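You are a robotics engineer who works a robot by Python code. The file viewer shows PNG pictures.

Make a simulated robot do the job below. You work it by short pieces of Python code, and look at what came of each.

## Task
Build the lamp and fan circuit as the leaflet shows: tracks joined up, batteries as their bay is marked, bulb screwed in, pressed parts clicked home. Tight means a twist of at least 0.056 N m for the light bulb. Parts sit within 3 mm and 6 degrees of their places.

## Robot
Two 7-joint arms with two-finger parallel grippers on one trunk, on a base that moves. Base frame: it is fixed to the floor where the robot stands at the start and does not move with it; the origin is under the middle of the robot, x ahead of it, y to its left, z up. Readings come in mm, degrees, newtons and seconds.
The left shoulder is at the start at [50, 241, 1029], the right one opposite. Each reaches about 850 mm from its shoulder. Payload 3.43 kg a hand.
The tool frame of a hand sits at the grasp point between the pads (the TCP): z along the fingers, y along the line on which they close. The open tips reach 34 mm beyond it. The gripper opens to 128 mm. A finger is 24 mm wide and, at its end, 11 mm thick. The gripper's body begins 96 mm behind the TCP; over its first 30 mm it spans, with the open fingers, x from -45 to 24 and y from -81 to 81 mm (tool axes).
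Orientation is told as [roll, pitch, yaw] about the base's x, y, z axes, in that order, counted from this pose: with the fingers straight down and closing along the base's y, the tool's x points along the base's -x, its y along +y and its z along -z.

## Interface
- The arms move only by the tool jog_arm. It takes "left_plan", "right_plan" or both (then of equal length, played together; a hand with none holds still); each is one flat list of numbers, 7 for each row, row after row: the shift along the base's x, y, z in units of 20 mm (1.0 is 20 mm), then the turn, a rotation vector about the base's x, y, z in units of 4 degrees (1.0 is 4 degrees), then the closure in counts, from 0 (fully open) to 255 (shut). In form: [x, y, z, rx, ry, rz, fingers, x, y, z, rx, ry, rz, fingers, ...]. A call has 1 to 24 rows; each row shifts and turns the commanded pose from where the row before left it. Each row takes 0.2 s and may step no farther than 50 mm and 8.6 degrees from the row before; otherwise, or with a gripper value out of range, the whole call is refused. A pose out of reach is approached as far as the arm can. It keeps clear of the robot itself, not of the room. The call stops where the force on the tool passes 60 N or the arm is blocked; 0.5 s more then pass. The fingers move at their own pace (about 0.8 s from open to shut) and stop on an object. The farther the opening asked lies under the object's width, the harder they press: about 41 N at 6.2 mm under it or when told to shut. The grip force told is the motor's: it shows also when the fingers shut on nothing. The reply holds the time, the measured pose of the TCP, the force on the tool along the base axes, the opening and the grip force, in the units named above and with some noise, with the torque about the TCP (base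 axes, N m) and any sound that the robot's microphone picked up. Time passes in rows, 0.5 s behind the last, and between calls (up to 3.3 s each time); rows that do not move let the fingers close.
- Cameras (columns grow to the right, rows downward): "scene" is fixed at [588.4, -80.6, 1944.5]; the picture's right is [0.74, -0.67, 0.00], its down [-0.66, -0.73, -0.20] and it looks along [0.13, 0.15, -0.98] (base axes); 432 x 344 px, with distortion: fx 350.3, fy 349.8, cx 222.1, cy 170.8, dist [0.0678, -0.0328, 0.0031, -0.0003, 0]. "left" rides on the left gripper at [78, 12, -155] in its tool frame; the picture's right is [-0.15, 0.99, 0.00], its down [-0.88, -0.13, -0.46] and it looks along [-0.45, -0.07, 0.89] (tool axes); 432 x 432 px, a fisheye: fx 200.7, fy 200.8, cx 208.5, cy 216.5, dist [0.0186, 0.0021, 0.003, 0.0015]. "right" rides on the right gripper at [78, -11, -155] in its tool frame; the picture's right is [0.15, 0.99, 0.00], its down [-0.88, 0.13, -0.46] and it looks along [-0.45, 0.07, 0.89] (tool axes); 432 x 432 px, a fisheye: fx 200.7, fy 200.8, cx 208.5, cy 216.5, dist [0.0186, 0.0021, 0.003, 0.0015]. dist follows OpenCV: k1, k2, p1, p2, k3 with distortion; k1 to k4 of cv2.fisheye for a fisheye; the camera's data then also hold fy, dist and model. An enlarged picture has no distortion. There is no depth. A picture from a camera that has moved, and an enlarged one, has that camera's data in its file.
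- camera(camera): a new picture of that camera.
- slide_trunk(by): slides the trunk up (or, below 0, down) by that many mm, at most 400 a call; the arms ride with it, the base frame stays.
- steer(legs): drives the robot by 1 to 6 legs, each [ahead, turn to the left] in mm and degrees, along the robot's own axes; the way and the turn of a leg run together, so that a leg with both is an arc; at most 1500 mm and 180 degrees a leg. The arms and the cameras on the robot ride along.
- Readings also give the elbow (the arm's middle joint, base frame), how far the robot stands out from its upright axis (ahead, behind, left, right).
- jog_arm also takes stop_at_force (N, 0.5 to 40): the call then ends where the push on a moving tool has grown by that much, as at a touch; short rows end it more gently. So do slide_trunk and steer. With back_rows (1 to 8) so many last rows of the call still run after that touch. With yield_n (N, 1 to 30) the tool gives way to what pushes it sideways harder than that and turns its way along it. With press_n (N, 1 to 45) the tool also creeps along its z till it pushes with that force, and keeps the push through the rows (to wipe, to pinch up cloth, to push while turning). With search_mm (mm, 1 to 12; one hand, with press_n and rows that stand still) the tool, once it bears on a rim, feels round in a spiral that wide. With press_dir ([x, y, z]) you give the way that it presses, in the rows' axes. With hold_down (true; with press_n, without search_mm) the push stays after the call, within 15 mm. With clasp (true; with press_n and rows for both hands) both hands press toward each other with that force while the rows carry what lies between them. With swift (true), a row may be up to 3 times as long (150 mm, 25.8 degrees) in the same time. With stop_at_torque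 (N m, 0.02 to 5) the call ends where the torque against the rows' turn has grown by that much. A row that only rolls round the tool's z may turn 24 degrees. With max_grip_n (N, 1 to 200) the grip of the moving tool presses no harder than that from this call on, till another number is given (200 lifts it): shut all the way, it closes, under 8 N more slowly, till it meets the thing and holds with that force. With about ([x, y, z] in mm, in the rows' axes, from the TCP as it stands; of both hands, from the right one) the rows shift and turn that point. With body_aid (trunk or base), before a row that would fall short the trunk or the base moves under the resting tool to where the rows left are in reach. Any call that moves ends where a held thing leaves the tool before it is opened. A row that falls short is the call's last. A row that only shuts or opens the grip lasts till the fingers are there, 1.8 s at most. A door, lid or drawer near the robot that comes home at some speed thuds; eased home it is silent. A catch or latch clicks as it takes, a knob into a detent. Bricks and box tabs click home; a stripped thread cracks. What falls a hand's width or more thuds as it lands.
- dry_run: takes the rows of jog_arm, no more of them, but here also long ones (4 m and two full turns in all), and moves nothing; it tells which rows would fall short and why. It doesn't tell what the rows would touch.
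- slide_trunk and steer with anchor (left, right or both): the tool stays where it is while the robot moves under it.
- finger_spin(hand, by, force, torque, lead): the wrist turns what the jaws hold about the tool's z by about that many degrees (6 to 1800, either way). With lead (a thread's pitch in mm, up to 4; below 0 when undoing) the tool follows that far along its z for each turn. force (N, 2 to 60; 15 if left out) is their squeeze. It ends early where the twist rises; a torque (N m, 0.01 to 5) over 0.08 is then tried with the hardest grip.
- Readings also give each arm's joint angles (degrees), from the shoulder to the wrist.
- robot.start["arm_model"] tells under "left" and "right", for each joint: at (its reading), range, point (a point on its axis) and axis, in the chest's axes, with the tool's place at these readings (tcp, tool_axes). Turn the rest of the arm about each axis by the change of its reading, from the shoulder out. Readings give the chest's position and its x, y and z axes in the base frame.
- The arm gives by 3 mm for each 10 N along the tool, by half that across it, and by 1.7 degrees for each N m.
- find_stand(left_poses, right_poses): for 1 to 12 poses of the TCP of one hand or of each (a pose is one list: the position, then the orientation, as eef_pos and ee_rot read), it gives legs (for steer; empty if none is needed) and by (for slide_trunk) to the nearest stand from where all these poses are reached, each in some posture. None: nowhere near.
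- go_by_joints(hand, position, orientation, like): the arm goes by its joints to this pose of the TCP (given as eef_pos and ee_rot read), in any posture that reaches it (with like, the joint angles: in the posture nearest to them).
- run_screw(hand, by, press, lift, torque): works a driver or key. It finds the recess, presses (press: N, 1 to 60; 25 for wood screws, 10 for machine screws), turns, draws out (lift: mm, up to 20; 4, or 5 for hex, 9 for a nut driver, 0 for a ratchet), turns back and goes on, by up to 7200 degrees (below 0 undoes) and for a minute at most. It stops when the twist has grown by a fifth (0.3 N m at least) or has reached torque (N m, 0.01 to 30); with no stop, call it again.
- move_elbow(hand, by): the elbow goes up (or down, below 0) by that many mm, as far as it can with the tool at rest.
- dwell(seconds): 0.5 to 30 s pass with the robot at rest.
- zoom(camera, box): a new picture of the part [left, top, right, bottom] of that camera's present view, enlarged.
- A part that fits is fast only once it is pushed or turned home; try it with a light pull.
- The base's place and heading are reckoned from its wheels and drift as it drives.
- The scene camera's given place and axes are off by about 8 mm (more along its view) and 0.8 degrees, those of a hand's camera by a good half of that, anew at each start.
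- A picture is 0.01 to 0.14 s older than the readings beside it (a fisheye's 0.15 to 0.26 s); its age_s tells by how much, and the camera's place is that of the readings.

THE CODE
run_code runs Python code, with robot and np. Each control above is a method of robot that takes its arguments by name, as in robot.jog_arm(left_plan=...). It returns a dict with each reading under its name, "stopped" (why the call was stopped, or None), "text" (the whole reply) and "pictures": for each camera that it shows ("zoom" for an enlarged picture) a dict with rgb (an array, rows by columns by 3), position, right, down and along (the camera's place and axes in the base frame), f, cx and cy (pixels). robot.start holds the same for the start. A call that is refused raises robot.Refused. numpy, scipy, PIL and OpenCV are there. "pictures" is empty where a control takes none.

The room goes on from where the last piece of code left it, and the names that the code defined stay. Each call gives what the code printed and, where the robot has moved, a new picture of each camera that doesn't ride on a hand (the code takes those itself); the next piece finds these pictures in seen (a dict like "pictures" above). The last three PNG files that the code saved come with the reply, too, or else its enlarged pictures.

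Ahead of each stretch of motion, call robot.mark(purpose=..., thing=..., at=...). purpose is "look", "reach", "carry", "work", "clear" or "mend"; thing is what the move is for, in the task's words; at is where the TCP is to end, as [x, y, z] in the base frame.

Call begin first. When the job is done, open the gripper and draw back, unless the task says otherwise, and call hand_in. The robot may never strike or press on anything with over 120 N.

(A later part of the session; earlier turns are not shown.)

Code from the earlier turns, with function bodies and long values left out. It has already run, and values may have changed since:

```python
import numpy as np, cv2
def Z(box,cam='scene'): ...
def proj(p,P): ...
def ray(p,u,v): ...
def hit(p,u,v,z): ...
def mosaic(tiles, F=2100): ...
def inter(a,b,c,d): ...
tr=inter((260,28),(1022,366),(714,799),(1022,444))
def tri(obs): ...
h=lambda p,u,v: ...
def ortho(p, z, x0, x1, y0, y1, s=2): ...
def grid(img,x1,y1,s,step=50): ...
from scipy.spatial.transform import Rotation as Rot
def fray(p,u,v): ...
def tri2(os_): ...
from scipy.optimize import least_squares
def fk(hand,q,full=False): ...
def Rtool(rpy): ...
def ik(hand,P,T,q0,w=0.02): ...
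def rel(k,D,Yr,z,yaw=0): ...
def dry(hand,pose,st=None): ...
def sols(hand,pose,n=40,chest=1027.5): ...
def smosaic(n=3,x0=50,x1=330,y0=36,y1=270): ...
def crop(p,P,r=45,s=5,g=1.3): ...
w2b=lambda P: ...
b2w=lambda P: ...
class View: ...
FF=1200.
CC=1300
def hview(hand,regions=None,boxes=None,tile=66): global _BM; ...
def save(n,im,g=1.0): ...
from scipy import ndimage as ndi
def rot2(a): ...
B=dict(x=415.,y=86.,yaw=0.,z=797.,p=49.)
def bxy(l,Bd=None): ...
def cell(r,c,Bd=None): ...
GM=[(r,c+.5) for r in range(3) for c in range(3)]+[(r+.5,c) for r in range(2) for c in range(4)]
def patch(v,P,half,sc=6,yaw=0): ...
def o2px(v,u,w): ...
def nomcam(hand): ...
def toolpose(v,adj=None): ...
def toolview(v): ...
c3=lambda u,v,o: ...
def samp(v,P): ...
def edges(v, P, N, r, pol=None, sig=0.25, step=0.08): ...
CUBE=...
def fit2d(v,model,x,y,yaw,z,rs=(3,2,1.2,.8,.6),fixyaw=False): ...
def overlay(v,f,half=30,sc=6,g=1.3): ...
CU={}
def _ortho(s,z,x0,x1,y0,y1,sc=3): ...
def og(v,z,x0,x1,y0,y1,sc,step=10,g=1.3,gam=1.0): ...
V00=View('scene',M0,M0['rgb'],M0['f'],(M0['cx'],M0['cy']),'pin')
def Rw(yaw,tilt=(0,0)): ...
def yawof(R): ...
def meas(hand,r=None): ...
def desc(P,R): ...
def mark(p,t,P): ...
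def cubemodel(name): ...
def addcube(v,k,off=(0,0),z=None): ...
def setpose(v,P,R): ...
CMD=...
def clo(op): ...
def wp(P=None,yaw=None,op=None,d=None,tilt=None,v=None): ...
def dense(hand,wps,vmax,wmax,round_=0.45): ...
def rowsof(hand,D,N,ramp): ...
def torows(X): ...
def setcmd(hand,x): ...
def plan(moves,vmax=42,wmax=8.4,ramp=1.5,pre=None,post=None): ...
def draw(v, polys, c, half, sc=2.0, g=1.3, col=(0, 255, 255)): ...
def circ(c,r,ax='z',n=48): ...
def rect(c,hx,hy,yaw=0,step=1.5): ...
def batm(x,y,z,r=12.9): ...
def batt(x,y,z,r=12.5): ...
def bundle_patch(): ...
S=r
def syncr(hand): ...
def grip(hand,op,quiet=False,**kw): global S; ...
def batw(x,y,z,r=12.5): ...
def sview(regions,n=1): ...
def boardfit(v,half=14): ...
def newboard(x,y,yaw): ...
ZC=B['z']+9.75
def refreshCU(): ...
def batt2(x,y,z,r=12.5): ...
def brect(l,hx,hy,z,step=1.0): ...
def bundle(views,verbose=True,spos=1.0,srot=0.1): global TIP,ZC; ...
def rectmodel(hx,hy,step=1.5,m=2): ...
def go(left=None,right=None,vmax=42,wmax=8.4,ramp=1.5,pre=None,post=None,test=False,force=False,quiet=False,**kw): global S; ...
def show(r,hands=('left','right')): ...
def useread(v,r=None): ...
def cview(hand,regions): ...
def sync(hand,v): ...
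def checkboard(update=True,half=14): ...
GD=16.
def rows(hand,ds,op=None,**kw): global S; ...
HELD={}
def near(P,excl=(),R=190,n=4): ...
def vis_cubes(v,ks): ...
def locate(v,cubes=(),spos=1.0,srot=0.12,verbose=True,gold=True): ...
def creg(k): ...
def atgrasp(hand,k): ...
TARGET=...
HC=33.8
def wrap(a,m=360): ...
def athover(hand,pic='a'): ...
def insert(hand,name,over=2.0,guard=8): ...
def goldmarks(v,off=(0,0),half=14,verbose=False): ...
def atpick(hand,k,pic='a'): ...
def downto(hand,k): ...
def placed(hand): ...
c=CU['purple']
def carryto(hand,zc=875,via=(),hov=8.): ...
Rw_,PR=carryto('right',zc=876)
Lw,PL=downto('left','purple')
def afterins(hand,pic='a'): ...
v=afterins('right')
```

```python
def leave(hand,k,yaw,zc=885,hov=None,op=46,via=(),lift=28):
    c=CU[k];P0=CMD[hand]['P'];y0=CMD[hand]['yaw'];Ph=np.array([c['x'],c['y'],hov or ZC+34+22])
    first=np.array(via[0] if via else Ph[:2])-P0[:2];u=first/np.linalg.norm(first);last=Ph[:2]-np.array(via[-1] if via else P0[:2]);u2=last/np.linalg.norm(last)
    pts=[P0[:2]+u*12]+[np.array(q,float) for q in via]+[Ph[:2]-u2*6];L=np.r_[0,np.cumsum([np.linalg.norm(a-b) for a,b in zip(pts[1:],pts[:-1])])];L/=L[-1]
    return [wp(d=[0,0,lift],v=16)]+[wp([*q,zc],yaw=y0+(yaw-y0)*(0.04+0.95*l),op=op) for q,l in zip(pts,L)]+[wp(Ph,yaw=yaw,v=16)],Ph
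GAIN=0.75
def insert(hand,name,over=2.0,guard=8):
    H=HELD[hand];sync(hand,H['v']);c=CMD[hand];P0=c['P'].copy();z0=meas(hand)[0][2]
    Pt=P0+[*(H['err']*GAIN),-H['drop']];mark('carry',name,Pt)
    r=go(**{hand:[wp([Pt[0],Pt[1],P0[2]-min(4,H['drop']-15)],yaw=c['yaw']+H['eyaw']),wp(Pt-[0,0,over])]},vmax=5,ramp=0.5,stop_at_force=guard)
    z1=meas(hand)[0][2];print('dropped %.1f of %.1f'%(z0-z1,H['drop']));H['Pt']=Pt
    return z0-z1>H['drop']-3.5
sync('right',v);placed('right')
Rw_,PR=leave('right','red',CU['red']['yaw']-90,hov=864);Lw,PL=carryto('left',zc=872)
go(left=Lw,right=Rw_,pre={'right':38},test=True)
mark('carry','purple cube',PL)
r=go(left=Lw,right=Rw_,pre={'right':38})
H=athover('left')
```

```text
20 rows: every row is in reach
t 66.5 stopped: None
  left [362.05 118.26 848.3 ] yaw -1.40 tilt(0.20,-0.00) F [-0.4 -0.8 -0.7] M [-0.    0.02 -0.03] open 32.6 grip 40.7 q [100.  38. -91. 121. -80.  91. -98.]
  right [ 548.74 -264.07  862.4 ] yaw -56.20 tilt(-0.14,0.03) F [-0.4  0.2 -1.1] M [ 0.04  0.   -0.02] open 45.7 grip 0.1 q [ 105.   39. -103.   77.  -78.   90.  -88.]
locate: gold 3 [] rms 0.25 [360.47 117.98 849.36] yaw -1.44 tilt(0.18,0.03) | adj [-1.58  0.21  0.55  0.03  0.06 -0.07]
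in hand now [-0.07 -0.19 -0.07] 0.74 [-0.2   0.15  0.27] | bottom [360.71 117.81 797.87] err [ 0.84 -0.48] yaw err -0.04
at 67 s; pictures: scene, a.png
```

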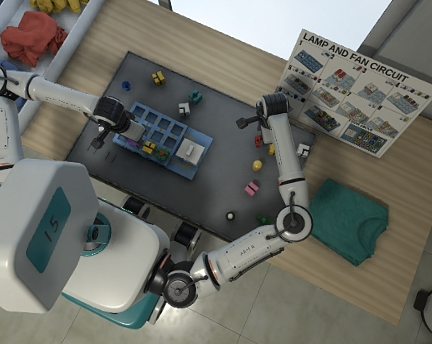

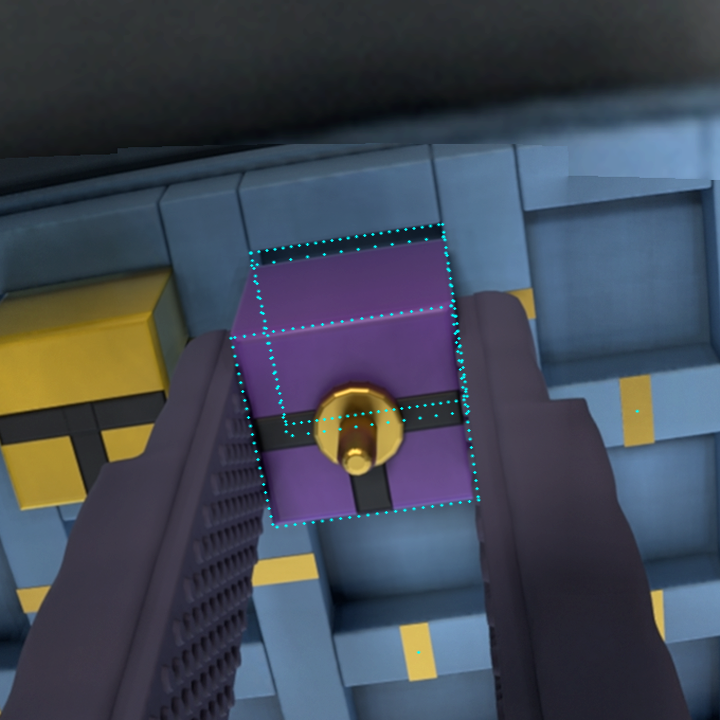

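```python
ok=insert('left','purple cube');v=afterins('left')
f=atpick('right','red','b')
```

```text
t 68.0 stopped: None
  left [361.61 116.93 828.  ] yaw -1.40 tilt(0.20,0.10) F [-0.5  0.7  7.2] M [0.03 0.07 0.01] open 32.6 grip 40.8 q [ 98.  38. -92. 121. -84.  89. -98.]
dropped 20.3 of 20.3
locate: gold 3 [] rms 0.40 [361.26 116.82 828.79] yaw -1.51 tilt(0.18,0.07) | adj [-1.01  0.13  0.14  0.05  0.07 -0.1 ]
top [361.36 116.65 811.1 ] off [-0.19 -0.68] height over seat -0.47
locate: gold 0 ['red'] rms 0.07 [ 546.88 -263.14  862.78] yaw -56.26 tilt(-0.21,0.04) | adj [-0.54  0.08 -0.16  0.01  0.03 -0.01]
red seen at [ 0.02 -0.    0.14] 0.76
at 68 s; pictures: scene, a.png, b.png
```

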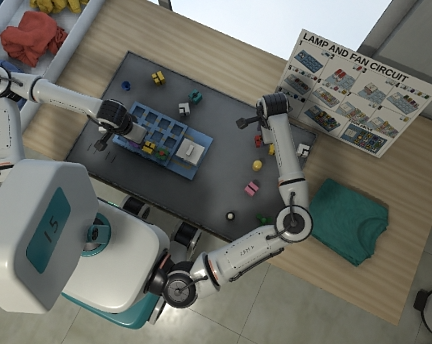

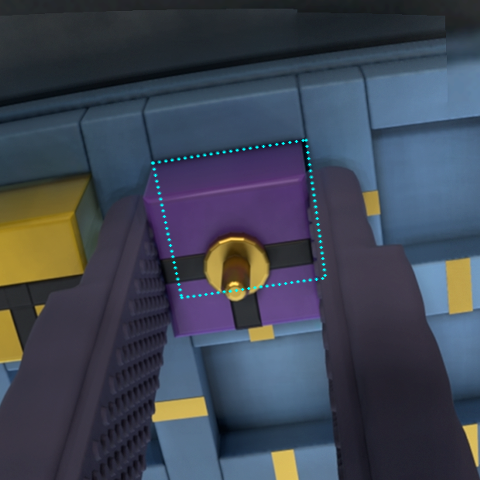

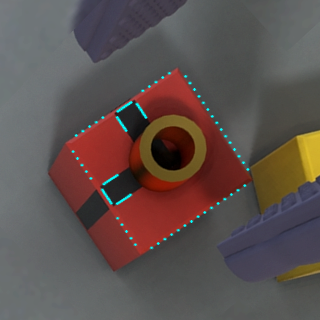

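```python
def settle(hand):
    # after an insertion: take xy from vision; z too if the guard stopped the call
    H=HELD[hand];z=CMD[hand]['P'][2];sync(hand,H['v2'])
    if not S['stopped']: CMD[hand]['P'][2]=z
    placed(hand)
settle('left')
Lw,PL=leave('left','W1',CU['W1']['yaw']+90,zc=880,lift=44);Rw_,PR=downto('right','red')
go(left=Lw,right=Rw_,pre={'left':38},post={'right':[0]},test=True)
mark('reach','white corner cube',PL)
r=go(left=Lw,right=Rw_,pre={'left':38},post={'right':[0]})
checkboard()
v=atgrasp('right','red');sync('right',v)
f=atpick('left','W1','a')
```

```text
22 rows: every row is in reach
t 74.5 stopped: None
  left [364.86 244.22 853.9 ] yaw 117.30 tilt(0.05,-0.09) F [-0.6 -0.3  0.5] M [-0.01 -0.01 -0.02] open 45.8 grip 0.1 q [107.  62. -98. 125. -79.  91.   0.]
  right [ 547.01 -261.42  818.1 ] yaw -55.90 tilt(-0.19,0.11) F [0.1 0.7 0.1] M [ 0.02 -0.03 -0.01] open 32.6 grip 40.9 q [ 101.   40. -104.   78.  -80.   85.  -87.]
board [410.92  90.85  -1.38] 9 0.04 was [410.92  91.11  -1.41]
  updated
locate: gold 0 ['pink'] rms 0.08 [ 547.67 -261.1   817.64] yaw -55.93 tilt(-0.16,0.08) | adj [ 0.42  0.36 -0.48  0.03 -0.03  0.  ]
in hand {'k': 'red', 'p': array([-0.68923266,  0.05908225, 18.23036966]), 'dyaw': np.float64(90.53178977425387)} 0.68 [-0.14  0.08  0.26]
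locate: gold 0 ['W1'] rms 0.05 [364.99 245.03 854.21] yaw 117.35 tilt(0.02,-0.10) | adj [-0.29 -0.27 -0.07 -0.02  0.02  0.01]
W1 seen at [0.01 0.01 0.14] 0.79
at 75 s; pictures: scene, a.png
```

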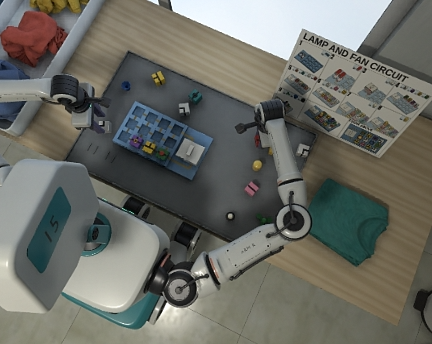

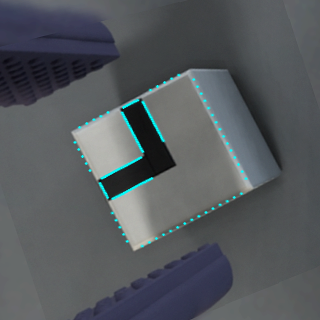

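```python
Lw,PL=downto('left','W1');mark('reach','white corner cube',PL)
r=go(left=Lw,post={'left':[0]})
assert 31<r['left_opening']<35
v=atgrasp('left','W1');sync('left',v)
Lw,PL=carryto('left',zc=862)
mark('carry','white corner cube',PL)
r=go(left=Lw)
H=athover('left')
```

```text
t 76.6 stopped: None
  left [366.7  242.92 817.2 ] yaw 117.80 tilt(0.05,-0.09) F [-0.3  1.   0.4] M [ 0.02 -0.02  0.02] open 32.4 grip 40.7 q [ 103.   62. -100.  125.  -84.   87.    1.]
locate: gold 10 [] rms 0.94 [367.1  243.62 817.97] yaw 117.78 tilt(0.06,-0.08) | adj [-0.24  0.12  0.04  0.01 -0.01 -0.07]
in hand {'k': 'W1', 'p': array([-1.04639444, -0.16767729, 18.56575413]), 'dyaw': np.float64(-89.86161136789043)} 0.78 [-0.33  0.04  0.13]
t 80.5 stopped: None
  left [361.5  167.24 849.4 ] yaw -1.60 tilt(0.10,-0.00) F [-0.5 -0.6 -0.8] M [-0.04  0.01  0.  ] open 32.4 grip 41.0 q [ 101.   48.  -91.  124.  -80.   92. -105.]
locate: gold 6 [] rms 0.49 [361.48 169.01 851.93] yaw -1.14 tilt(0.16,-0.15) | adj [-0.76  0.51  2.1  -0.15 -0.04  0.46]
in hand now [-1.07 -0.15  0.05] 0.74 [-0.3   0.07  0.13] | bottom [362.69 168.7  799.56] err [ 0.05 -1.67] yaw err -0.43
at 81 s; pictures: scene, a.png
```

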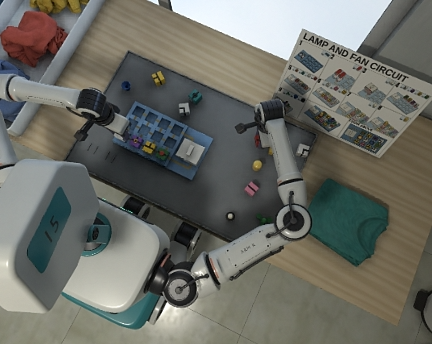

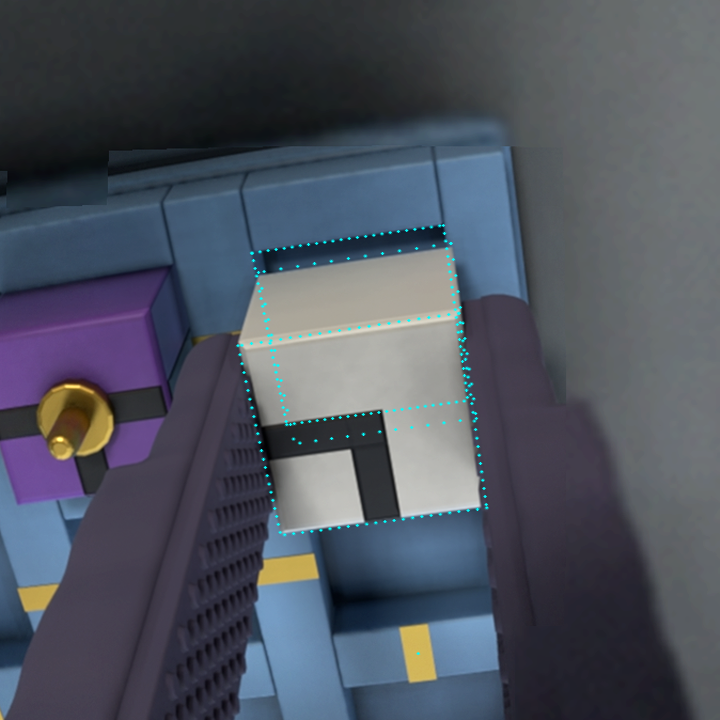

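```python
v=H['v'];G=np.array([np.r_[cell(r_,c_),B['z']] for r_,c_ in GM])
print({i:(v.proj(G[i])-u).round(1).tolist() for i,u in v.gold.items()});goldmarks(v,verbose=True);print()
for sp in (0.5,1.0,3.0):
    P,R=locate(v,spos=sp,srot=0.15);print('   err',(cell(0,3)-(P+R@(H['p']+[0,0,HC]))[:2]).round(2))
vs=checkboard(False)
locate(v,spos=1.5,srot=.15)
save('a',og(v,B['z'],330,490,20,210,5))
```

```text
{3: [-0.1, -0.2], 6: [0.3, 0.2], 8: [0.3, -0.0], 13: [-0.1, -0.0], 14: [-0.1, 0.2], 16: [-0.3, -0.1]}
3 15.1 5.9 | 5 12.1 6.1 | 6 15.0 6.0 | 8 14.9 6.1 | 13 15.1 6.0 | 14 15.0 6.1 | 16 15.0 6.0 | 
locate: gold 6 [] rms 0.46 [361.57 169.06 851.8 ] yaw -1.15 tilt(0.16,-0.18) | adj [-0.67  0.65  1.96 -0.17 -0.04  0.44]
   err [-0.01 -1.67]
locate: gold 6 [] rms 0.50 [361.52 169.01 851.85] yaw -1.14 tilt(0.16,-0.16) | adj [-0.74  0.54  2.01 -0.16 -0.04  0.45]
   err [ 0.03 -1.64]
locate: gold 6 [] rms 0.44 [361.46 169.   851.99] yaw -1.13 tilt(0.15,-0.14) | adj [-0.75  0.45  2.18 -0.13 -0.03  0.46]
   err [ 0.1  -1.65]
board [410.92  90.87  -1.4 ] 9 0.05 was [410.92  90.85  -1.38]
locate: gold 6 [] rms 0.49 [361.48 169.01 851.93] yaw -1.14 tilt(0.16,-0.15) | adj [-0.76  0.51  2.1  -0.15 -0.04  0.46]
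at 81 s; pictures: a.png
```

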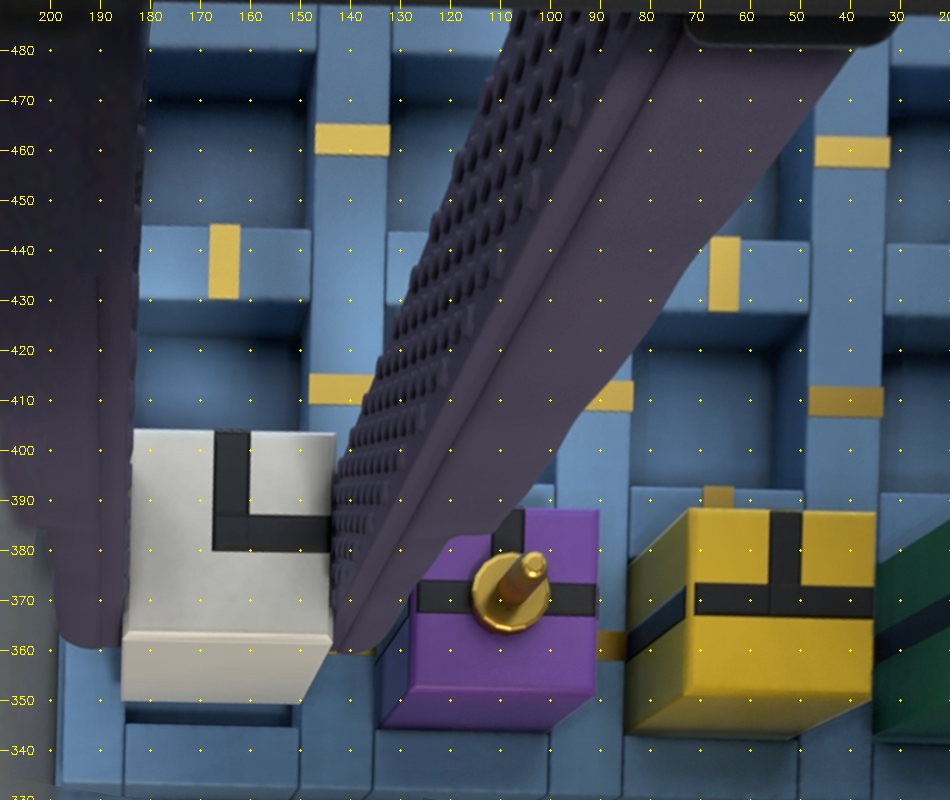

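```python
old=H['v'];H=athover('left');print(H['v'].p['age_s'],{i:(H['v'].gold[i]-old.gold[i]).round(1).tolist() for i in old.gold if i in H['v'].gold})
print(desc(*toolpose(View('left',H['v'].p,None,FF,(CC,CC),'fish'))),'|',desc(*toolpose(View('left',old.p,None,FF,(CC,CC),'fish'))),CMD['left'])
save('a',np.zeros((8,8,3)))
```

```text
locate: gold 6 [] rms 0.48 [361.49 169.01 851.93] yaw -1.14 tilt(0.15,-0.15) | adj [-0.74  0.51  2.1  -0.15 -0.03  0.45]
in hand now [-1.07 -0.15  0.05] 0.74 [-0.3   0.07  0.13] | bottom [362.7  168.7  799.56] err [ 0.04 -1.66] yaw err -0.43
0.19 {3: [0.0, -0.0], 6: [-0.0, 0.0], 8: [0.1, 0.0], 13: [0.0, 0.0], 14: [-0.0, 0.0], 16: [-0.0, 0.0]}
[362.57 169.32 850.09] yaw -1.59 tilt(0.14,-0.01) | [362.57 169.32 850.09] yaw -1.59 tilt(0.14,-0.01) {'P': array([361.69915931, 167.22775309, 849.93271832]), 'yaw': -1.5183886321095486, 'tilt': array([-0.08485062, -0.05735604]), 'op': 0.0}
at 81 s; pictures: a.png
```

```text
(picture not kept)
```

```python
S=robot.dwell(seconds=0.5);show(S,['left']);H=athover('left');save('a',np.zeros((8,8,3)))
```

```text
t 81.0 stopped: None
  left [361.39 167.5  849.6 ] yaw -1.40 tilt(0.20,-0.00) F [-0.2 -0.1 -0.3] M [0.01 0.01 0.03] open 32.4 grip 41.4 q [ 101.   48.  -91.  124.  -80.   92. -105.]
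locate: gold 5 [] rms 0.38 [360.5  168.52 850.02] yaw -1.52 tilt(0.11,-0.04) | adj [-1.29  0.18  0.14 -0.02  0.06 -0.09]
in hand now [-1.05 -0.17  0.06] 0.73 [-0.3   0.07  0.12] | bottom [361.65 168.28 797.65] err [ 1.09 -1.25] yaw err -0.06
at 81 s; pictures: scene, a.png
```

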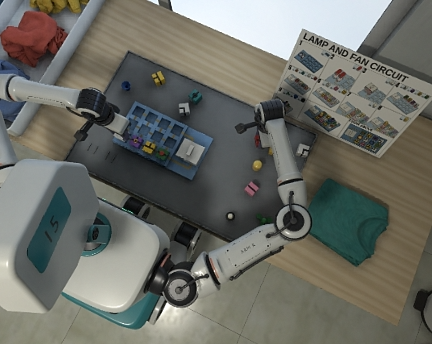

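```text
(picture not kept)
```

```python
GAIN=0.9
ok=insert('left','white corner cube');v=afterins('left')
```

```text
t 82.9 stopped: stopped in row 5 (left hand): the force on the tool changed by as much as was asked; the commanded pose now lies on the row's line, as far along as the tool got
  left [362.37 166.99 830.4 ] yaw -1.40 tilt(0.20,-0.00) F [-0.9  0.4  0.3] M [0.02 0.03 0.01] open 32.4 grip 40.6 q [  99.   48.  -93.  124.  -83.   90. -105.]
dropped 19.2 of 20.1
locate: gold 5 [] rms 0.40 [362.04 167.57 830.18] yaw -1.34 tilt(0.14,-0.08) | adj [-0.53  0.49  0.06 -0.04  0.08  0.07]
top [363.12 167.35 811.61] off [0.38 0.32] height over seat 0.05
at 83 s; pictures: scene, a.png
```

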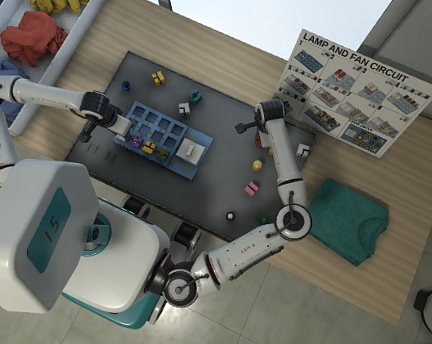

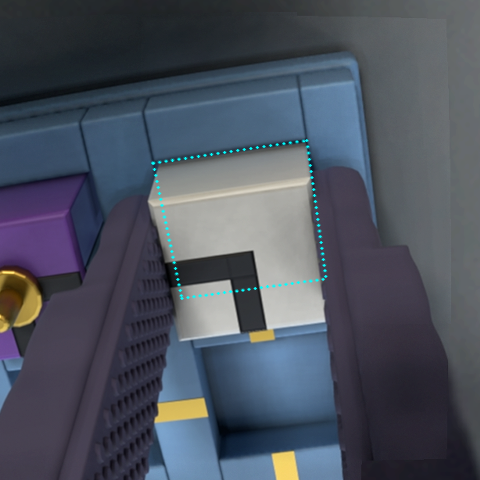

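```python
def still(*hands,n=2): return {hd:[None]*n for hd in hands}
settle('left')
Lw=[wp(d=[0,0,30],v=16),wp([380,172,890],op=46),wp([545,215,900],yaw=CU['teal']['yaw'])]
Rw_,PR=carryto('right',zc=884)
go(left=Lw,right=Rw_,pre={'left':38},post=still('right'),test=True)
mark('carry','red lamp cube',PR)
r=go(left=Lw,right=Rw_,pre={'left':38},post=still('right'))
H=athover('right')
```

```text
17 rows: every row is in reach
t 86.8 stopped: None
  left [545.11 215.69 899.7 ] yaw -17.10 tilt(-0.02,-0.41) F [ 0.3 -0.1  0.2] M [ 0.01 -0.01  0.02] open 45.7 grip 0.0 q [ 101.   35.  -89.   76.  -82.   99. -155.]
  right [409.52  16.32 849.2 ] yaw -91.60 tilt(-0.10,0.10) F [-0.1 -0.2 -0. ] M [ 0.01  0.02 -0.03] open 32.6 grip 40.7 q [ 108.   10. -101.   94.  -72.   81.   -7.]
locate: gold 11 [] rms 0.89 [408.28  16.24 848.77] yaw -91.59 tilt(-0.06,0.09) | adj [-0.69  0.44 -0.72  0.   -0.03  0.02]
in hand now [-0.01  0.03 -0.2 ] 0.62 [-0.19  0.07 -0.34] | bottom [408.25  16.31 796.74] err [ 0.87 -0.44] yaw err -0.12
at 87 s; pictures: scene, a.png
```

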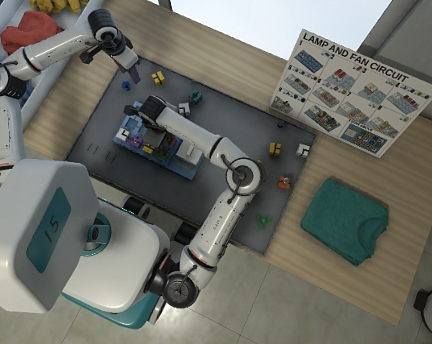

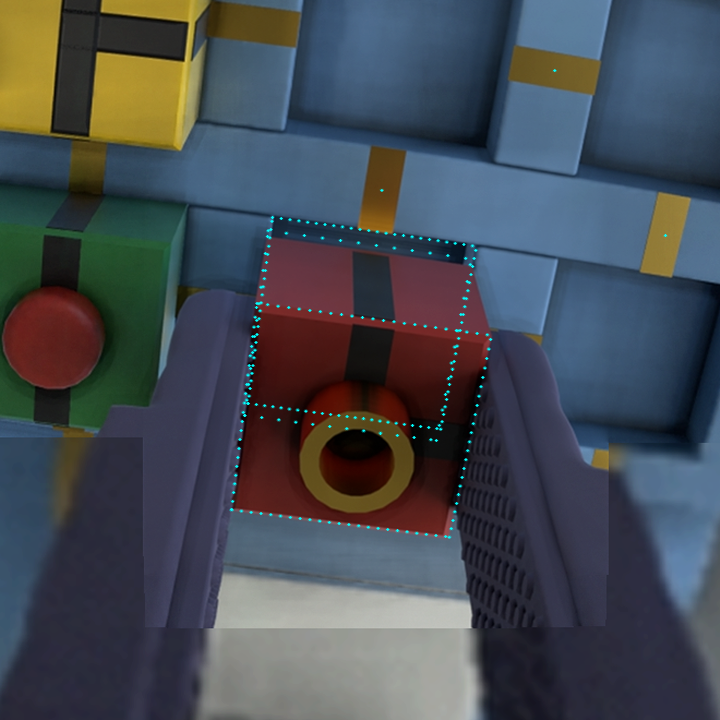

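```python
H['err'][1]=0.0;H['p'][0]=-0.45
ok=insert('right','red lamp cube');v=afterins('right')
```

```text
t 88.2 stopped: None
  right [410.9   14.68 829.5 ] yaw -92.10 tilt(0.01,0.30) F [-0.3  1.   3. ] M [-0.02  0.05 -0.01] open 32.6 grip 41.0 q [ 106.    9. -103.   94.  -74.   79.   -6.]
dropped 19.7 of 19.2
locate: gold 11 [] rms 0.87 [409.63  15.99 829.08] yaw -92.01 tilt(-0.08,0.03) | adj [-0.28  1.36 -0.66 -0.13  0.1   0.13]
top [409.65  15.55 810.85] off [ 0.54 -0.32] height over seat -0.72
at 88 s; pictures: scene, a.png
```

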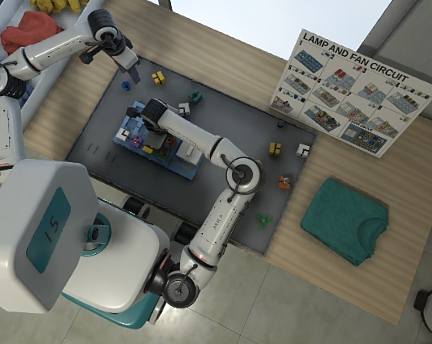

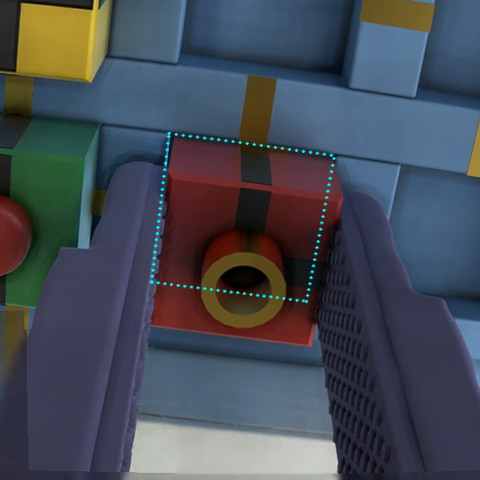

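```python
cs=[np.array(p,float)+[1550,150] for p in [(260,28),tr,(714,799),(59,491)]]
bl,br=V00.hit(cs[3],764),V00.hit(cs[2],764)
def ff(x):
    tl=V00.hit(cs[0],x[0]);tr_=V00.hit(cs[1],x[0]);return [np.linalg.norm(tl-tr_)-np.linalg.norm(bl-br)]
zt_=least_squares(ff,[950.]).x[0];print(bl.round(),br.round(),V00.hit(cs[0],zt_).round(),V00.hit(cs[1],zt_).round())
settle('right')
Rw_,PR=leave('right','W3',CU['W3']['yaw']+90,lift=34,zc=888)
c=CU['teal'];PL=np.array([c['x'],c['y'],866])
Lw=[wp(d=[2,-8,0],v=3),wp([PL[0]-3,PL[1]+10,882],yaw=c['yaw'],tilt=CMD['left']['tilt']),wp(PL,v=16)]
go(left=Lw,right=Rw_,pre={'right':38},post=still('right'),test=True)
```

```text
[ 681. -236.  764.] [ 667. -655.  764.] [ 834. -241. 1021.] [ 820. -660. 1021.]
20 rows: every row is in reach
at 88 s; pictures: scene
```

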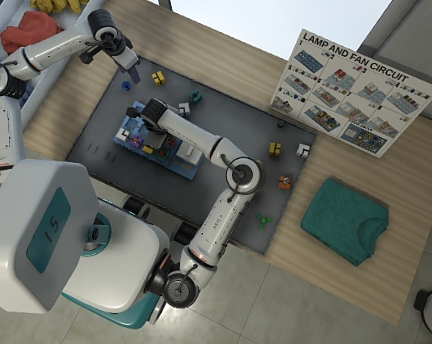

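```python
def level(hand,W,k=0.35):
    t=CMD[hand]['tilt']*k
    for w in W[-2:]: w['tilt']=t
    return W
mark('reach','white corner cube',PR)
r=go(left=level('left',Lw),right=level('right',Rw_),pre={'right':38},post=still('right'))
checkboard()
f=atpick('right','W3','a');f=atpick('left','teal','b')
```

```text
t 92.7 stopped: None
  left [598.79   9.5  863.5 ] yaw -17.10 tilt(0.13,-0.25) F [-0.4  0.5 -0.1] M [ 0.   -0.04 -0.03] open 45.7 grip 0.0 q [  97.   -6.  -90.   34.  -85.   95. -157.]
  right [ 576.08 -408.23  856.  ] yaw -83.00 tilt(-0.43,0.25) F [0.4 0.2 0.2] M [0.   0.   0.01] open 45.4 grip 0.1 q [ 104.   44. -106.   57.  -78.   91.  -86.]
board [411.43  90.84  -1.53] 5 0.03 was [410.92  90.85  -1.38]
  updated
locate: gold 0 ['Y3', 'W3'] rms 0.25 [ 575.75 -408.27  856.31] yaw -83.03 tilt(-0.40,0.27) | adj [-0.56  0.5  -0.54  0.03  0.03 -0.05]
W3 seen at [ 0.07 -0.02 -0.04] 0.84
locate: gold 0 ['W2', 'Y1', 'teal'] rms 0.12 [599.3   11.27 864.79] yaw -17.03 tilt(0.16,-0.15) | adj [-0.29  0.58  0.56  0.05  0.01  0.  ]
teal seen at [-0.   -0.01  0.04] 0.81
at 93 s; pictures: scene, a.png, b.png
```

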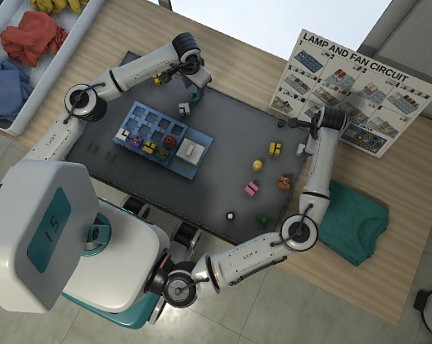

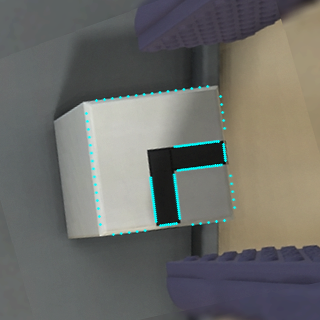

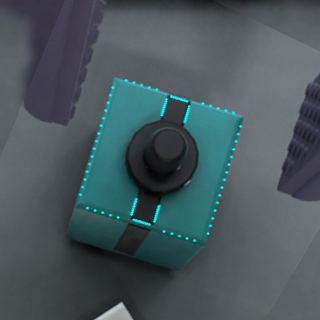

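```python
Lw,PL=downto('left','teal');Rw_,PR=downto('right','W3');mark('reach','teal cube',PL)
r=go(left=Lw,right=Rw_,post={'left':[0],'right':[0]})
assert 31<r['left_opening']<35 and 31<r['right_opening']<35
v=atgrasp('left','teal');sync('left',v)
v=atgrasp('right','W3');sync('right',v)
Lw,PL=carryto('left',zc=878);mark('carry','teal cube',PL)
r=go(left=level('left',Lw),post=still('left'))
H=athover('left')
```

```text
t 95.2 stopped: None
  left [597.42  10.38 817.7 ] yaw -17.10 tilt(0.16,-0.15) F [ 0.6 -0.   0.5] M [ 0.05 -0.   -0.01] open 32.7 grip 40.2 q [  93.   -4.  -92.   37.  -86.   91. -155.]
  right [ 576.03 -405.72  814.9 ] yaw -82.50 tilt(-0.34,0.26) F [-0.1 -0.1 -0.3] M [-0.05 -0.01  0.  ] open 32.9 grip 40.5 q [ 100.   45. -106.   58.  -79.   87.  -86.]
locate: gold 5 ['W2', 'Y1'] rms 0.66 [596.91  10.68 818.08] yaw -17.11 tilt(0.23,-0.12) | adj [-1.37  0.39 -0.34  0.04 -0.   -0.07]
in hand {'k': 'teal', 'p': array([-0.55030613, -0.15378146, 18.67592837]), 'dyaw': np.float64(0.06595325094414406)} 0.68 [-0.17  0.09  0.05]
locate: gold 0 ['Y3'] rms 0.01 [ 576.   -404.65  815.65] yaw -82.51 tilt(-0.30,0.23) | adj [ 0.15  0.06 -0.01  0.   -0.01 -0.  ]
in hand {'k': 'W3', 'p': array([-1.73079698, -0.18883076, 16.24210162]), 'dyaw': np.float64(-89.74720537338465)} 0.78 [-0.02  0.07  0.22]
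t 98.0 stopped: None
  left [412.63 117.73 849.7 ] yaw -1.30 tilt(-0.10,0.00) F [ 0.4 -0.4 -0.4] M [ 0.01 -0.    0.  ] open 32.7 grip 41.0 q [  99.   35.  -90.  110.  -82.   92. -106.]
locate: gold 2 [] rms 0.25 [412.1  117.14 849.3 ] yaw -1.45 tilt(-0.10,-0.05) | adj [-1.08 -0.6  -0.5  -0.02  0.05 -0.16]
in hand now [-0.83 -0.18 -0.01] 0.71 [-0.36  0.09  0.29] | bottom [412.83 116.89 796.82] err [-0.73 -1.06] yaw err -0.14
at 98 s; pictures: scene, a.png
```

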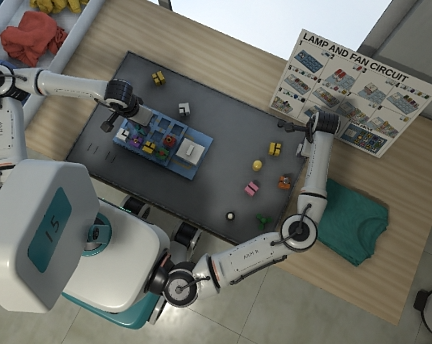

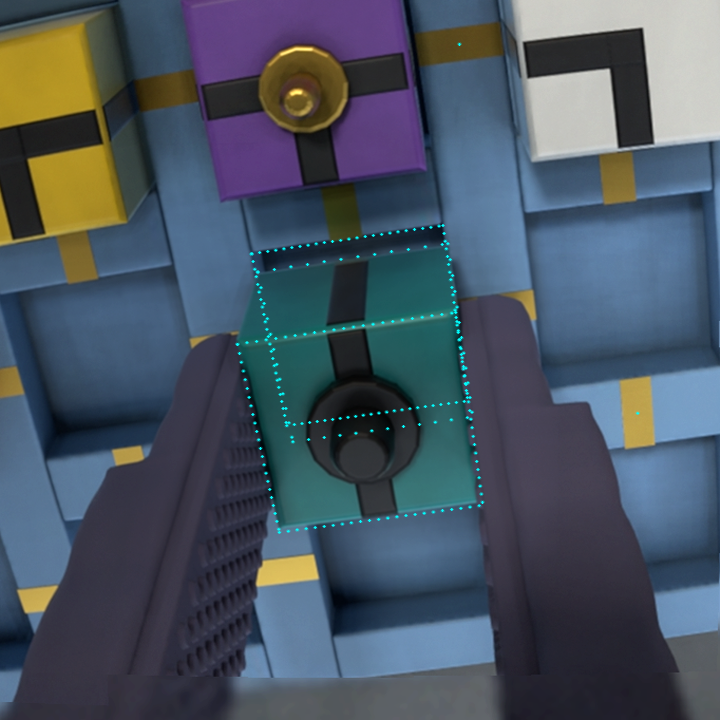

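```python
def boxes(v,hand=None):
    bx=[];Rb=Rot.from_euler('z',B['yaw'],degrees=True).as_matrix()
    for k,c in CU.items():
        if c.get('done'):
            tc=cell(*TARGET[k][:2]);bx.append((np.r_[tc,B['z']+11.5],Rb,np.array([17.8,17.8,11.3])))
            hh=STUD.get(k)
            if hh: bx.append((np.r_[tc,B['z']+22+hh[1]/2],Rb,np.array([hh[0],hh[0],hh[1]/2])))
    bx.append((np.r_[bxy([0,-155]),B['z']+5],Rb,np.array([33.5,39,17])));bx.append((np.r_[bxy([0,-155]),B['z']+27],Rb,np.array([19,8,9])))
    if hand:
        P,R=toolpose(v);o=S[hand+'_opening']/2
        for sg in(-1,1):
            bx.append((P+R@[0,sg*(o+6.3),14],R,np.array([13,7.5,21.])));bx.append((P+R@[0,sg*(o+10.5),-45],R,np.array([16.5,12,52.])))
        bx.append((P+R@[-10,0,-140],R,np.array([36,90,45.])))
        H=HELD.get(hand)
        if H and 'k' in H and not CU[H['k']].get('done') and S[hand+'_finger_force']>5:
            bx.append((P+R@(H['p']+[0,0,17]),R,np.array([18,18,17.5])));hh=STUD.get(H['k'])
            if hh: bx.append((P+R@(H['p']-[0,0,hh[1]/2]),R,np.array([hh[0],hh[0],hh[1]/2])))
        if H and 'box' in H and S[hand+'_finger_force']>3: bx.append((P+R@H['box'][0],R,np.array(H['box'][1])))
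    return bx
STUD={'purple':(8,18),'red':(9.5,13),'teal':(10,18),'green':(8.5,8),'orange':(10.5,32)}
def visible(v,P,bx):
    o=v.pose()[0];ok=np.ones(len(P),bool)
    for c,R,hs in bx:
        a=(o-c)@R;d=(P-o)@R;d=np.where(np.abs(d)<1e-9,1e-9,d);t1=(-hs-a)/d;t2=(hs-a)/d
        lo=np.minimum(t1,t2).max(1);hi=np.maximum(t1,t2).min(1);ok&=~((lo<hi)&(hi>0)&(lo<1))
    if v.kind=='fish': ok&=np.linalg.norm(v.proj(P)-CC,axis=1)<1100
    return ok
def boardmodel():
    P=[];N=[]
    def add(p,n): P.append(p);N.append(n)
    for (r_,c_) in GM:
        o=np.array([(r_-1)*50,(c_-1.5)*50.]);a,b_=(np.array([0,1.]),np.array([1.,0])) if r_==int(r_) else (np.array([1.,0]),np.array([0,1.]))
        for sg in(-1,1):
            for s in np.arange(-6,6.1,1.0): add(o+a*s+b_*sg*2.97,b_*sg)
            for s in (-1.5,0,1.5): add(o+b_*s+a*sg*7.48,a*sg)
    for r_ in range(3):
        for c_ in range(4):
            o=np.array([(r_-1)*50,(c_-1.5)*50.])
            for a in(0,90,180,270):
                for s in (-14,-11,-8,-5,5,8,11,14): add(o+rot2(a)@[17.55,s],rot2(a)@[1,0])
    return np.array(P),np.array(N)
BM=boardmodel()
def bedges(v,r,hand):
    P=np.c_[bxy(BM[0]),np.full(len(BM[0]),B['z'])];N=np.c_[BM[1]@rot2(B['yaw']).T,np.zeros(len(P))];bx=boxes(v,hand)
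    ok=visible(v,P+N*(r+.4),bx)&visible(v,P-N*(r+.4),bx);P,N=P[ok],N[ok]
    d,s=edges(v,P,N,r,sig=0.2);g=s>12;return P[g],N[g],d[g],s[g]
def elocate(v,hand,spos=1.2,srot=0.12,rs=(2.2,1.2,.6,.5),verbose=True):
    for r in rs:
        P,N,d,s=bedges(v,r,hand);T=np.cross(N,[0,0,1.]);Q=P+N*d[:,None];uv=v.proj(Q);t2=v.proj(Q+T*.5)-uv;t2/=np.linalg.norm(t2,axis=1,keepdims=True);n2=t2[:,::-1]*[1,-1]
        w=np.minimum(s/40,1);sg=max(r*1.2,1.2)
        f=lambda a:np.r_[a/([spos]*3+[srot]*3),((v.proj(P,None,a)-uv)*n2).sum(1)*w/sg]
        v.adj=least_squares(f,v.adj,loss='cauchy',f_scale=1.0).x if False else v.adj
        a=v.adj.copy();ww=np.ones(len(P))
        for it in range(5):
            sol=least_squares(lambda a:f(a)*np.r_[np.ones(6),ww],a);a=sol.x;e=f(a)[6:];ww=1/np.sqrt(1+(e/0.8)**2)
        v.adj=a
    v.eP=P;J=sol.jac;cov=np.linalg.inv(J.T@J)
    if verbose: print('elocate: n',len(P),'inl %.2f'%(np.abs(e*sg)<1.2).mean(),desc(*toolpose(v)),'| adj',v.adj.round(2),'sd',np.sqrt(np.diag(cov))[:3].round(2))
    return toolpose(v)
def athover(hand,pic='a'):
    H=HELD[hand];k=H['k'];r_,c_,ty=TARGET[k];tc=cell(r_,c_);Pc=CMD[hand]['P']
    v=cview(hand,[([B['x'],B['y'],790],[70,95,3]),([Pc[0],Pc[1],Pc[2]-30],[30,30,18])]);P,R=elocate(v,hand)
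    tv=toolview(v);kind=CUBE[k][0];y0=(90 if kind=='L' else 0)-H['dyaw']
    f=fit2d(tv,cubemodel(k),H['p'][0],H['p'][1],y0,H['p'][2],rs=(1.2,.8,.6))
    dy=(90 if kind=='L' else 0)-f['yaw'];bot=P+R@[f['x'],f['y'],H['p'][2]+HC];cy=yawof(R)+dy
    eyaw=wrap(ty+B['yaw']-cy,180 if kind=='I' else 360);err=tc-bot[:2]
    print('in hand now',np.round([f['x'],f['y'],dy-H['dyaw']],2),'was',H['p'].round(2),f['inl'],f['dw'],'| bottom',bot.round(2),'err',err.round(2),'yaw err %.2f'%eyaw)
    H.update(err=err,eyaw=eyaw,drop=bot[2]-(B['z']-12),v=v,inl=f['inl']);top=P+R@[f['x'],f['y'],H['p'][2]]
    save(pic,draw(v,[rect(top,16.8,16.8,cy,2),v.eP],np.r_[tc,805],75,2))
    return H
def afterins(hand,pic='a'):
    H=HELD[hand];r_,c_,ty=TARGET[H['k']];tc=cell(r_,c_)
    v=cview(hand,[([B['x'],B['y'],790],[70,95,3]),([*tc,805],[40,40,18])]);P,R=elocate(v,hand)
    top=P+R@H['p'];print('top',top.round(2),'off',(top[:2]-tc).round(2),'height over seat %.2f'%(top[2]-B['z']-22));H['v2']=v
    if pic: save(pic,draw(v,[rect(np.r_[tc,B['z']],17.6,17.6,B['yaw'])],np.r_[tc,800],55,1.0))
    return v
H=athover('left')
```

```text
elocate: n 272 inl 0.90 [412.08 117.18 849.47] yaw -1.46 tilt(-0.04,-0.06) | adj [-1.27 -0.52 -0.41 -0.03 -0.02 -0.18] sd [0.27 0.27 0.17]
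in hand now [-0.83 -0.19 -0.01] was [-0.55 -0.15 18.68] 0.72 [-0.37  0.09  0.3 ] | bottom [412.86 116.92 796.99] err [-0.76 -1.09] yaw err -0.12
at 98 s; pictures: a.png
```

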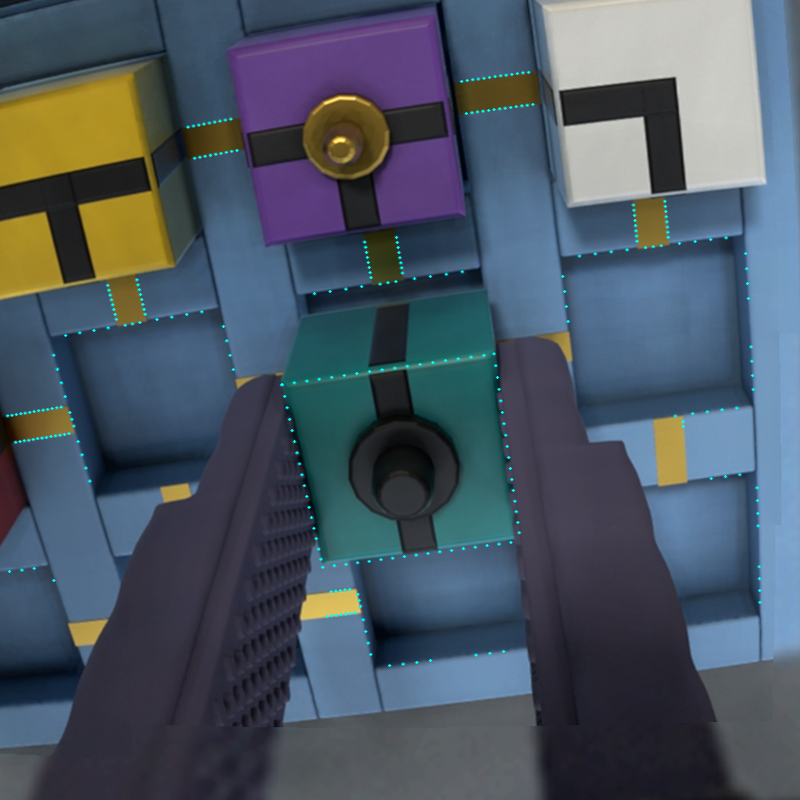

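```python
H['err'][0]+=0.1
ok=insert('left','teal cube');v=afterins('left')
```

```text
t 99.5 stopped: None
  left [412.22 114.87 829.4 ] yaw -1.30 tilt(0.00,0.00) F [-0.7  1.   4.6] M [ 0.05 -0.02 -0.01] open 32.7 grip 40.6 q [  97.   35.  -91.  110.  -84.   90. -106.]
dropped 20.3 of 19.4
elocate: n 260 inl 0.86 [411.77 115.56 830.13] yaw -1.36 tilt(0.13,0.01) | adj [-1.54  0.73  0.15 -0.02 -0.08 -0.07] sd [0.24 0.25 0.16]
top [412.36 115.4  811.46] off [ 0.26 -0.43] height over seat -0.11
at 100 s; pictures: scene, a.png
```

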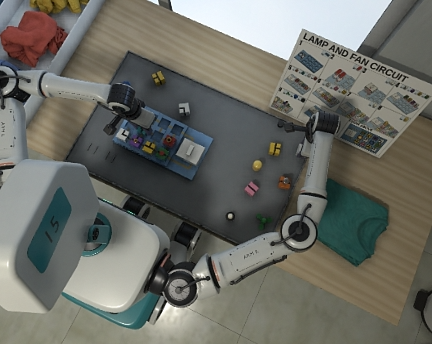

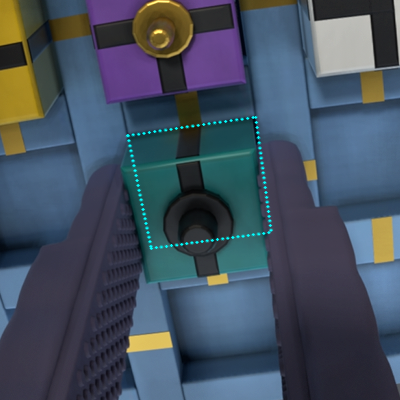

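```python
settle('left')
Lw=[wp(d=[0,0,42],v=18),wp([425,135,895],yaw=3,op=46),wp([540,345,900],yaw=CU['Y1']['yaw']),wp(d=[0,0,0.01],v=0.003)]
Rw_,PR=carryto('right',zc=890)
go(left=Lw,right=level('right',Rw_),pre={'left':40},post=still('right'),test=True)
mark('carry','white corner cube',PR)
r=go(left=Lw,right=Rw_,pre={'left':40},post=still('right'))
H=athover('right')
```

```text
22 rows: every row is in reach
t 104.9 stopped: None
  left [539.92 344.27 900.  ] yaw 52.60 tilt(0.38,-0.16) F [-0.3  0.3  0.4] M [-0.   -0.03  0.01] open 44.4 grip 0.1 q [ 102.   49.  -90.   75.  -84.  100. -101.]
  right [410.64  68.07 848.4 ] yaw -91.80 tilt(0.09,-0.20) F [-0.6  0.1  0.4] M [-0.02  0.01  0.03] open 32.8 grip 41.6 q [ 107.   -0. -100.   84.  -72.   82.   -7.]
elocate: n 389 inl 0.92 [410.91  68.92 848.09] yaw -91.77 tilt(0.05,-0.26) | adj [ 0.09  1.   -0.48 -0.05  0.   -0.06] sd [0.32 0.25 0.1 ]
in hand now [-1.67 -0.23  0.35] was [-1.73 -0.19 16.24] 0.82 [-0.23  0.07  0.11] | bottom [410.67  67.03 798.06] err [ 0.09 -1.19] yaw err -0.37
at 105 s; pictures: scene, a.png
```

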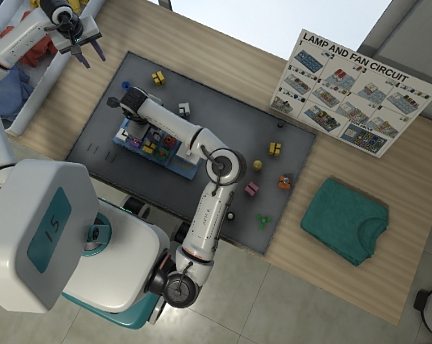

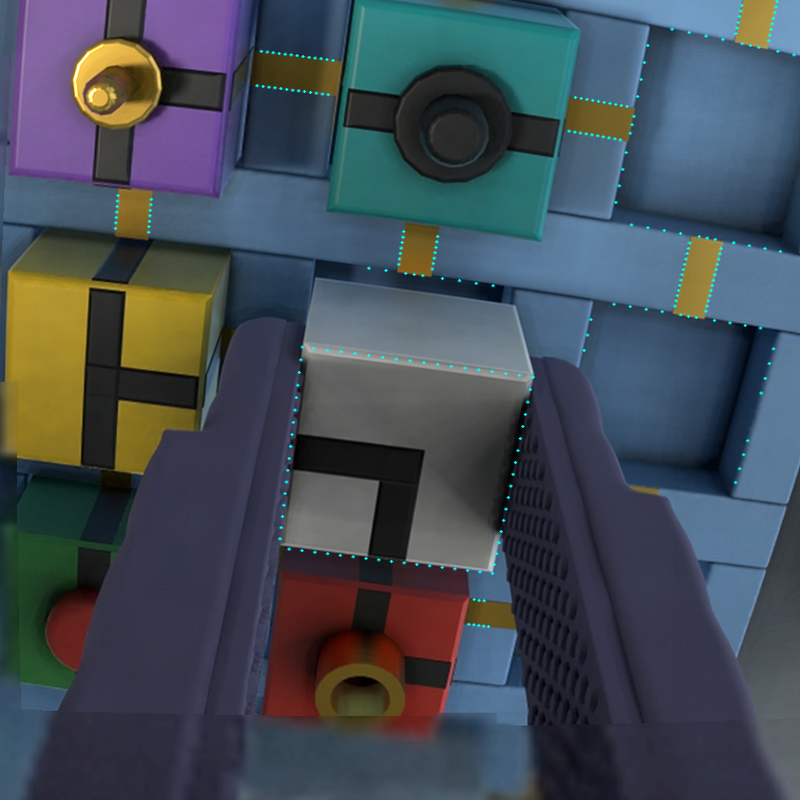

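```python
H['eyaw']=0.0
ok=insert('right','white corner cube');v=afterins('right')
assert ok
settle('right')
Rw_,PR=leave('right','orange',CU['orange']['yaw']-180,lift=36,zc=895,hov=878)
go(right=Rw_+[wp(d=[0,0,-60]),wp(d=[0,0,70]),wp([420,100,890],yaw=-10),wp([413,166,885],yaw=-1.5),wp([413,166,825])],pre={'right':38},test=True)
```

```text
t 106.5 stopped: None
  right [412.39  68.11 827.5 ] yaw -91.60 tilt(0.00,0.10) F [-1.2  2.1  4.8] M [ 0.17  0.05 -0.03] open 32.8 grip 41.3 q [ 106.    0. -102.   85.  -73.   80.   -6.]
dropped 20.9 of 20.5
elocate: n 374 inl 0.90 [411.39  67.42 828.43] yaw -91.80 tilt(0.03,0.02) | adj [ 0.38  0.75  0.38 -0.04 -0.06 -0.15] sd [0.27 0.22 0.09]
top [411.15  65.7  812.19] off [ 0.39 -0.15] height over seat 0.62
36 rows: right hand would fall short: row 23, 24 (row 23: the arm would meet the robot's body; short by 5.0 mm and 1.0 degrees; no clear posture reaches the last pose from here; it does with the base 100.0 mm ahead and 0.0 to the left; it does with the tool turned by [6.0, 14.0, 0.0] degrees about the base axes; with body_aid the robot looks for a place from which the rows are in reach)
at 107 s; pictures: scene, a.png
```

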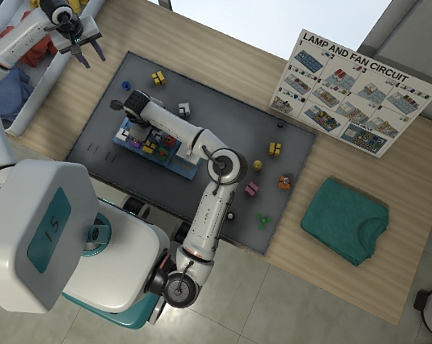

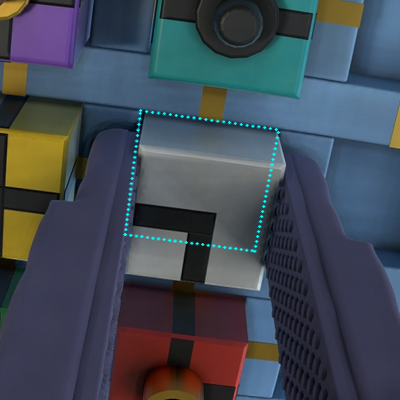

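```python
def dryw(hand,P,yaw,via=()):
    c=CMD[hand];X=[np.r_[c['P'],c['yaw'],c['tilt'],c['op']]]
    for q in list(via)+[(*P,yaw)]: X.append(np.r_[q[:3],q[3],0,0,c['op']])
    return robot.dry_run(**{hand+'_plan':[float(x) for row in torows(np.array(X)) for x in row]})['text'][:150]
for z in (680,730,780,830,880,930,980,1030):
    for yaw in (-1.5,-91.5): print(z,yaw,dryw('right',[413,166,z],yaw,[(411,66,z+20,-60)]))
for z in (780,870,900,960): print('knob',z,dryw('right',[361.5,117,z],-60,[(411,66,z+20,-60)]))
save('a',np.zeros((8,8,3)))
```

```text
680 -1.5 right hand would fall short: row 2 (row 2: the arm would meet the robot's body; short by 17.0 mm and 10.0 degrees; no clear posture reaches the last p
680 -91.5 right hand would fall short: row 2 (row 2: the arm would meet the robot's body; short by 20.0 mm and 6.0 degrees; no clear posture reaches the last po
730 -1.5 right hand would fall short: row 2 (row 2: the arm would meet the robot's body; short by 10.0 mm and 6.0 degrees; no clear posture reaches the last po
730 -91.5 right hand would fall short: row 2 (row 2: the arm would meet the robot's body; short by 14.0 mm and 4.0 degrees; no clear posture reaches the last po
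780 -1.5 right hand would fall short: row 2 (row 2: the arm would meet the robot's body; short by 4.0 mm and 2.0 degrees; no clear posture reaches the last pos
780 -91.5 right hand would fall short: row 2 (row 2: the arm would meet the robot's body; short by 8.0 mm and 3.0 degrees; no clear posture reaches the last pos
830 -1.5 right hand would fall short: row 2 (row 2: the arm would meet the robot's body; short by 5.0 mm and 3.0 degrees; no clear posture reaches the last pos
830 -91.5 right hand would fall short: row 2 (row 2: the arm would meet the robot's body; short by 8.0 mm and 3.0 degrees; no clear posture reaches the last pos
880 -1.5 right hand would fall short: row 2 (row 2: the arm would meet the robot's body; short by 8.0 mm and 5.0 degrees; no clear posture reaches the last pos
880 -91.5 right hand would fall short: row 2 (row 2: the arm would meet the robot's body; short by 13.0 mm and 4.0 degrees; no clear posture reaches the last po
930 -1.5 right hand would fall short: row 2 (row 2: the arm would meet the robot's body; short by 16.0 mm and 9.0 degrees; no clear posture reaches the last po
930 -91.5 right hand would fall short: row 2 (row 2: the arm would meet the robot's body; short by 20.0 mm and 6.0 degrees; no clear posture reaches the last po
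980 -1.5 right hand would fall short: row 2 (row 2: the arm would meet the robot's body; short by 28.0 mm and 16.0 degrees; no clear posture reaches the last p
980 -91.5 right hand would fall short: row 2 (row 2: the arm would meet the robot's body; short by 31.0 mm and 10.0 degrees; no clear posture reaches the last p
1030 -1.5 right hand would fall short: row 2 (row 2: the arm would meet the robot's body; short by 47.0 mm and 27.0 degrees; no clear posture reaches the last p
1030 -91.5 right hand would fall short: row 2 (row 2: the arm would meet the robot's body; short by 47.0 mm and 15.0 degrees; no clear posture reaches the last p
knob 780 every row is in reach
knob 870 every row is in reach
knob 900 every row is in reach
knob 960 every row is in reach
at 107 s; pictures: scene, a.png
```

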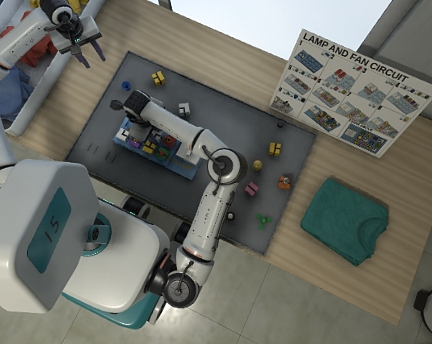

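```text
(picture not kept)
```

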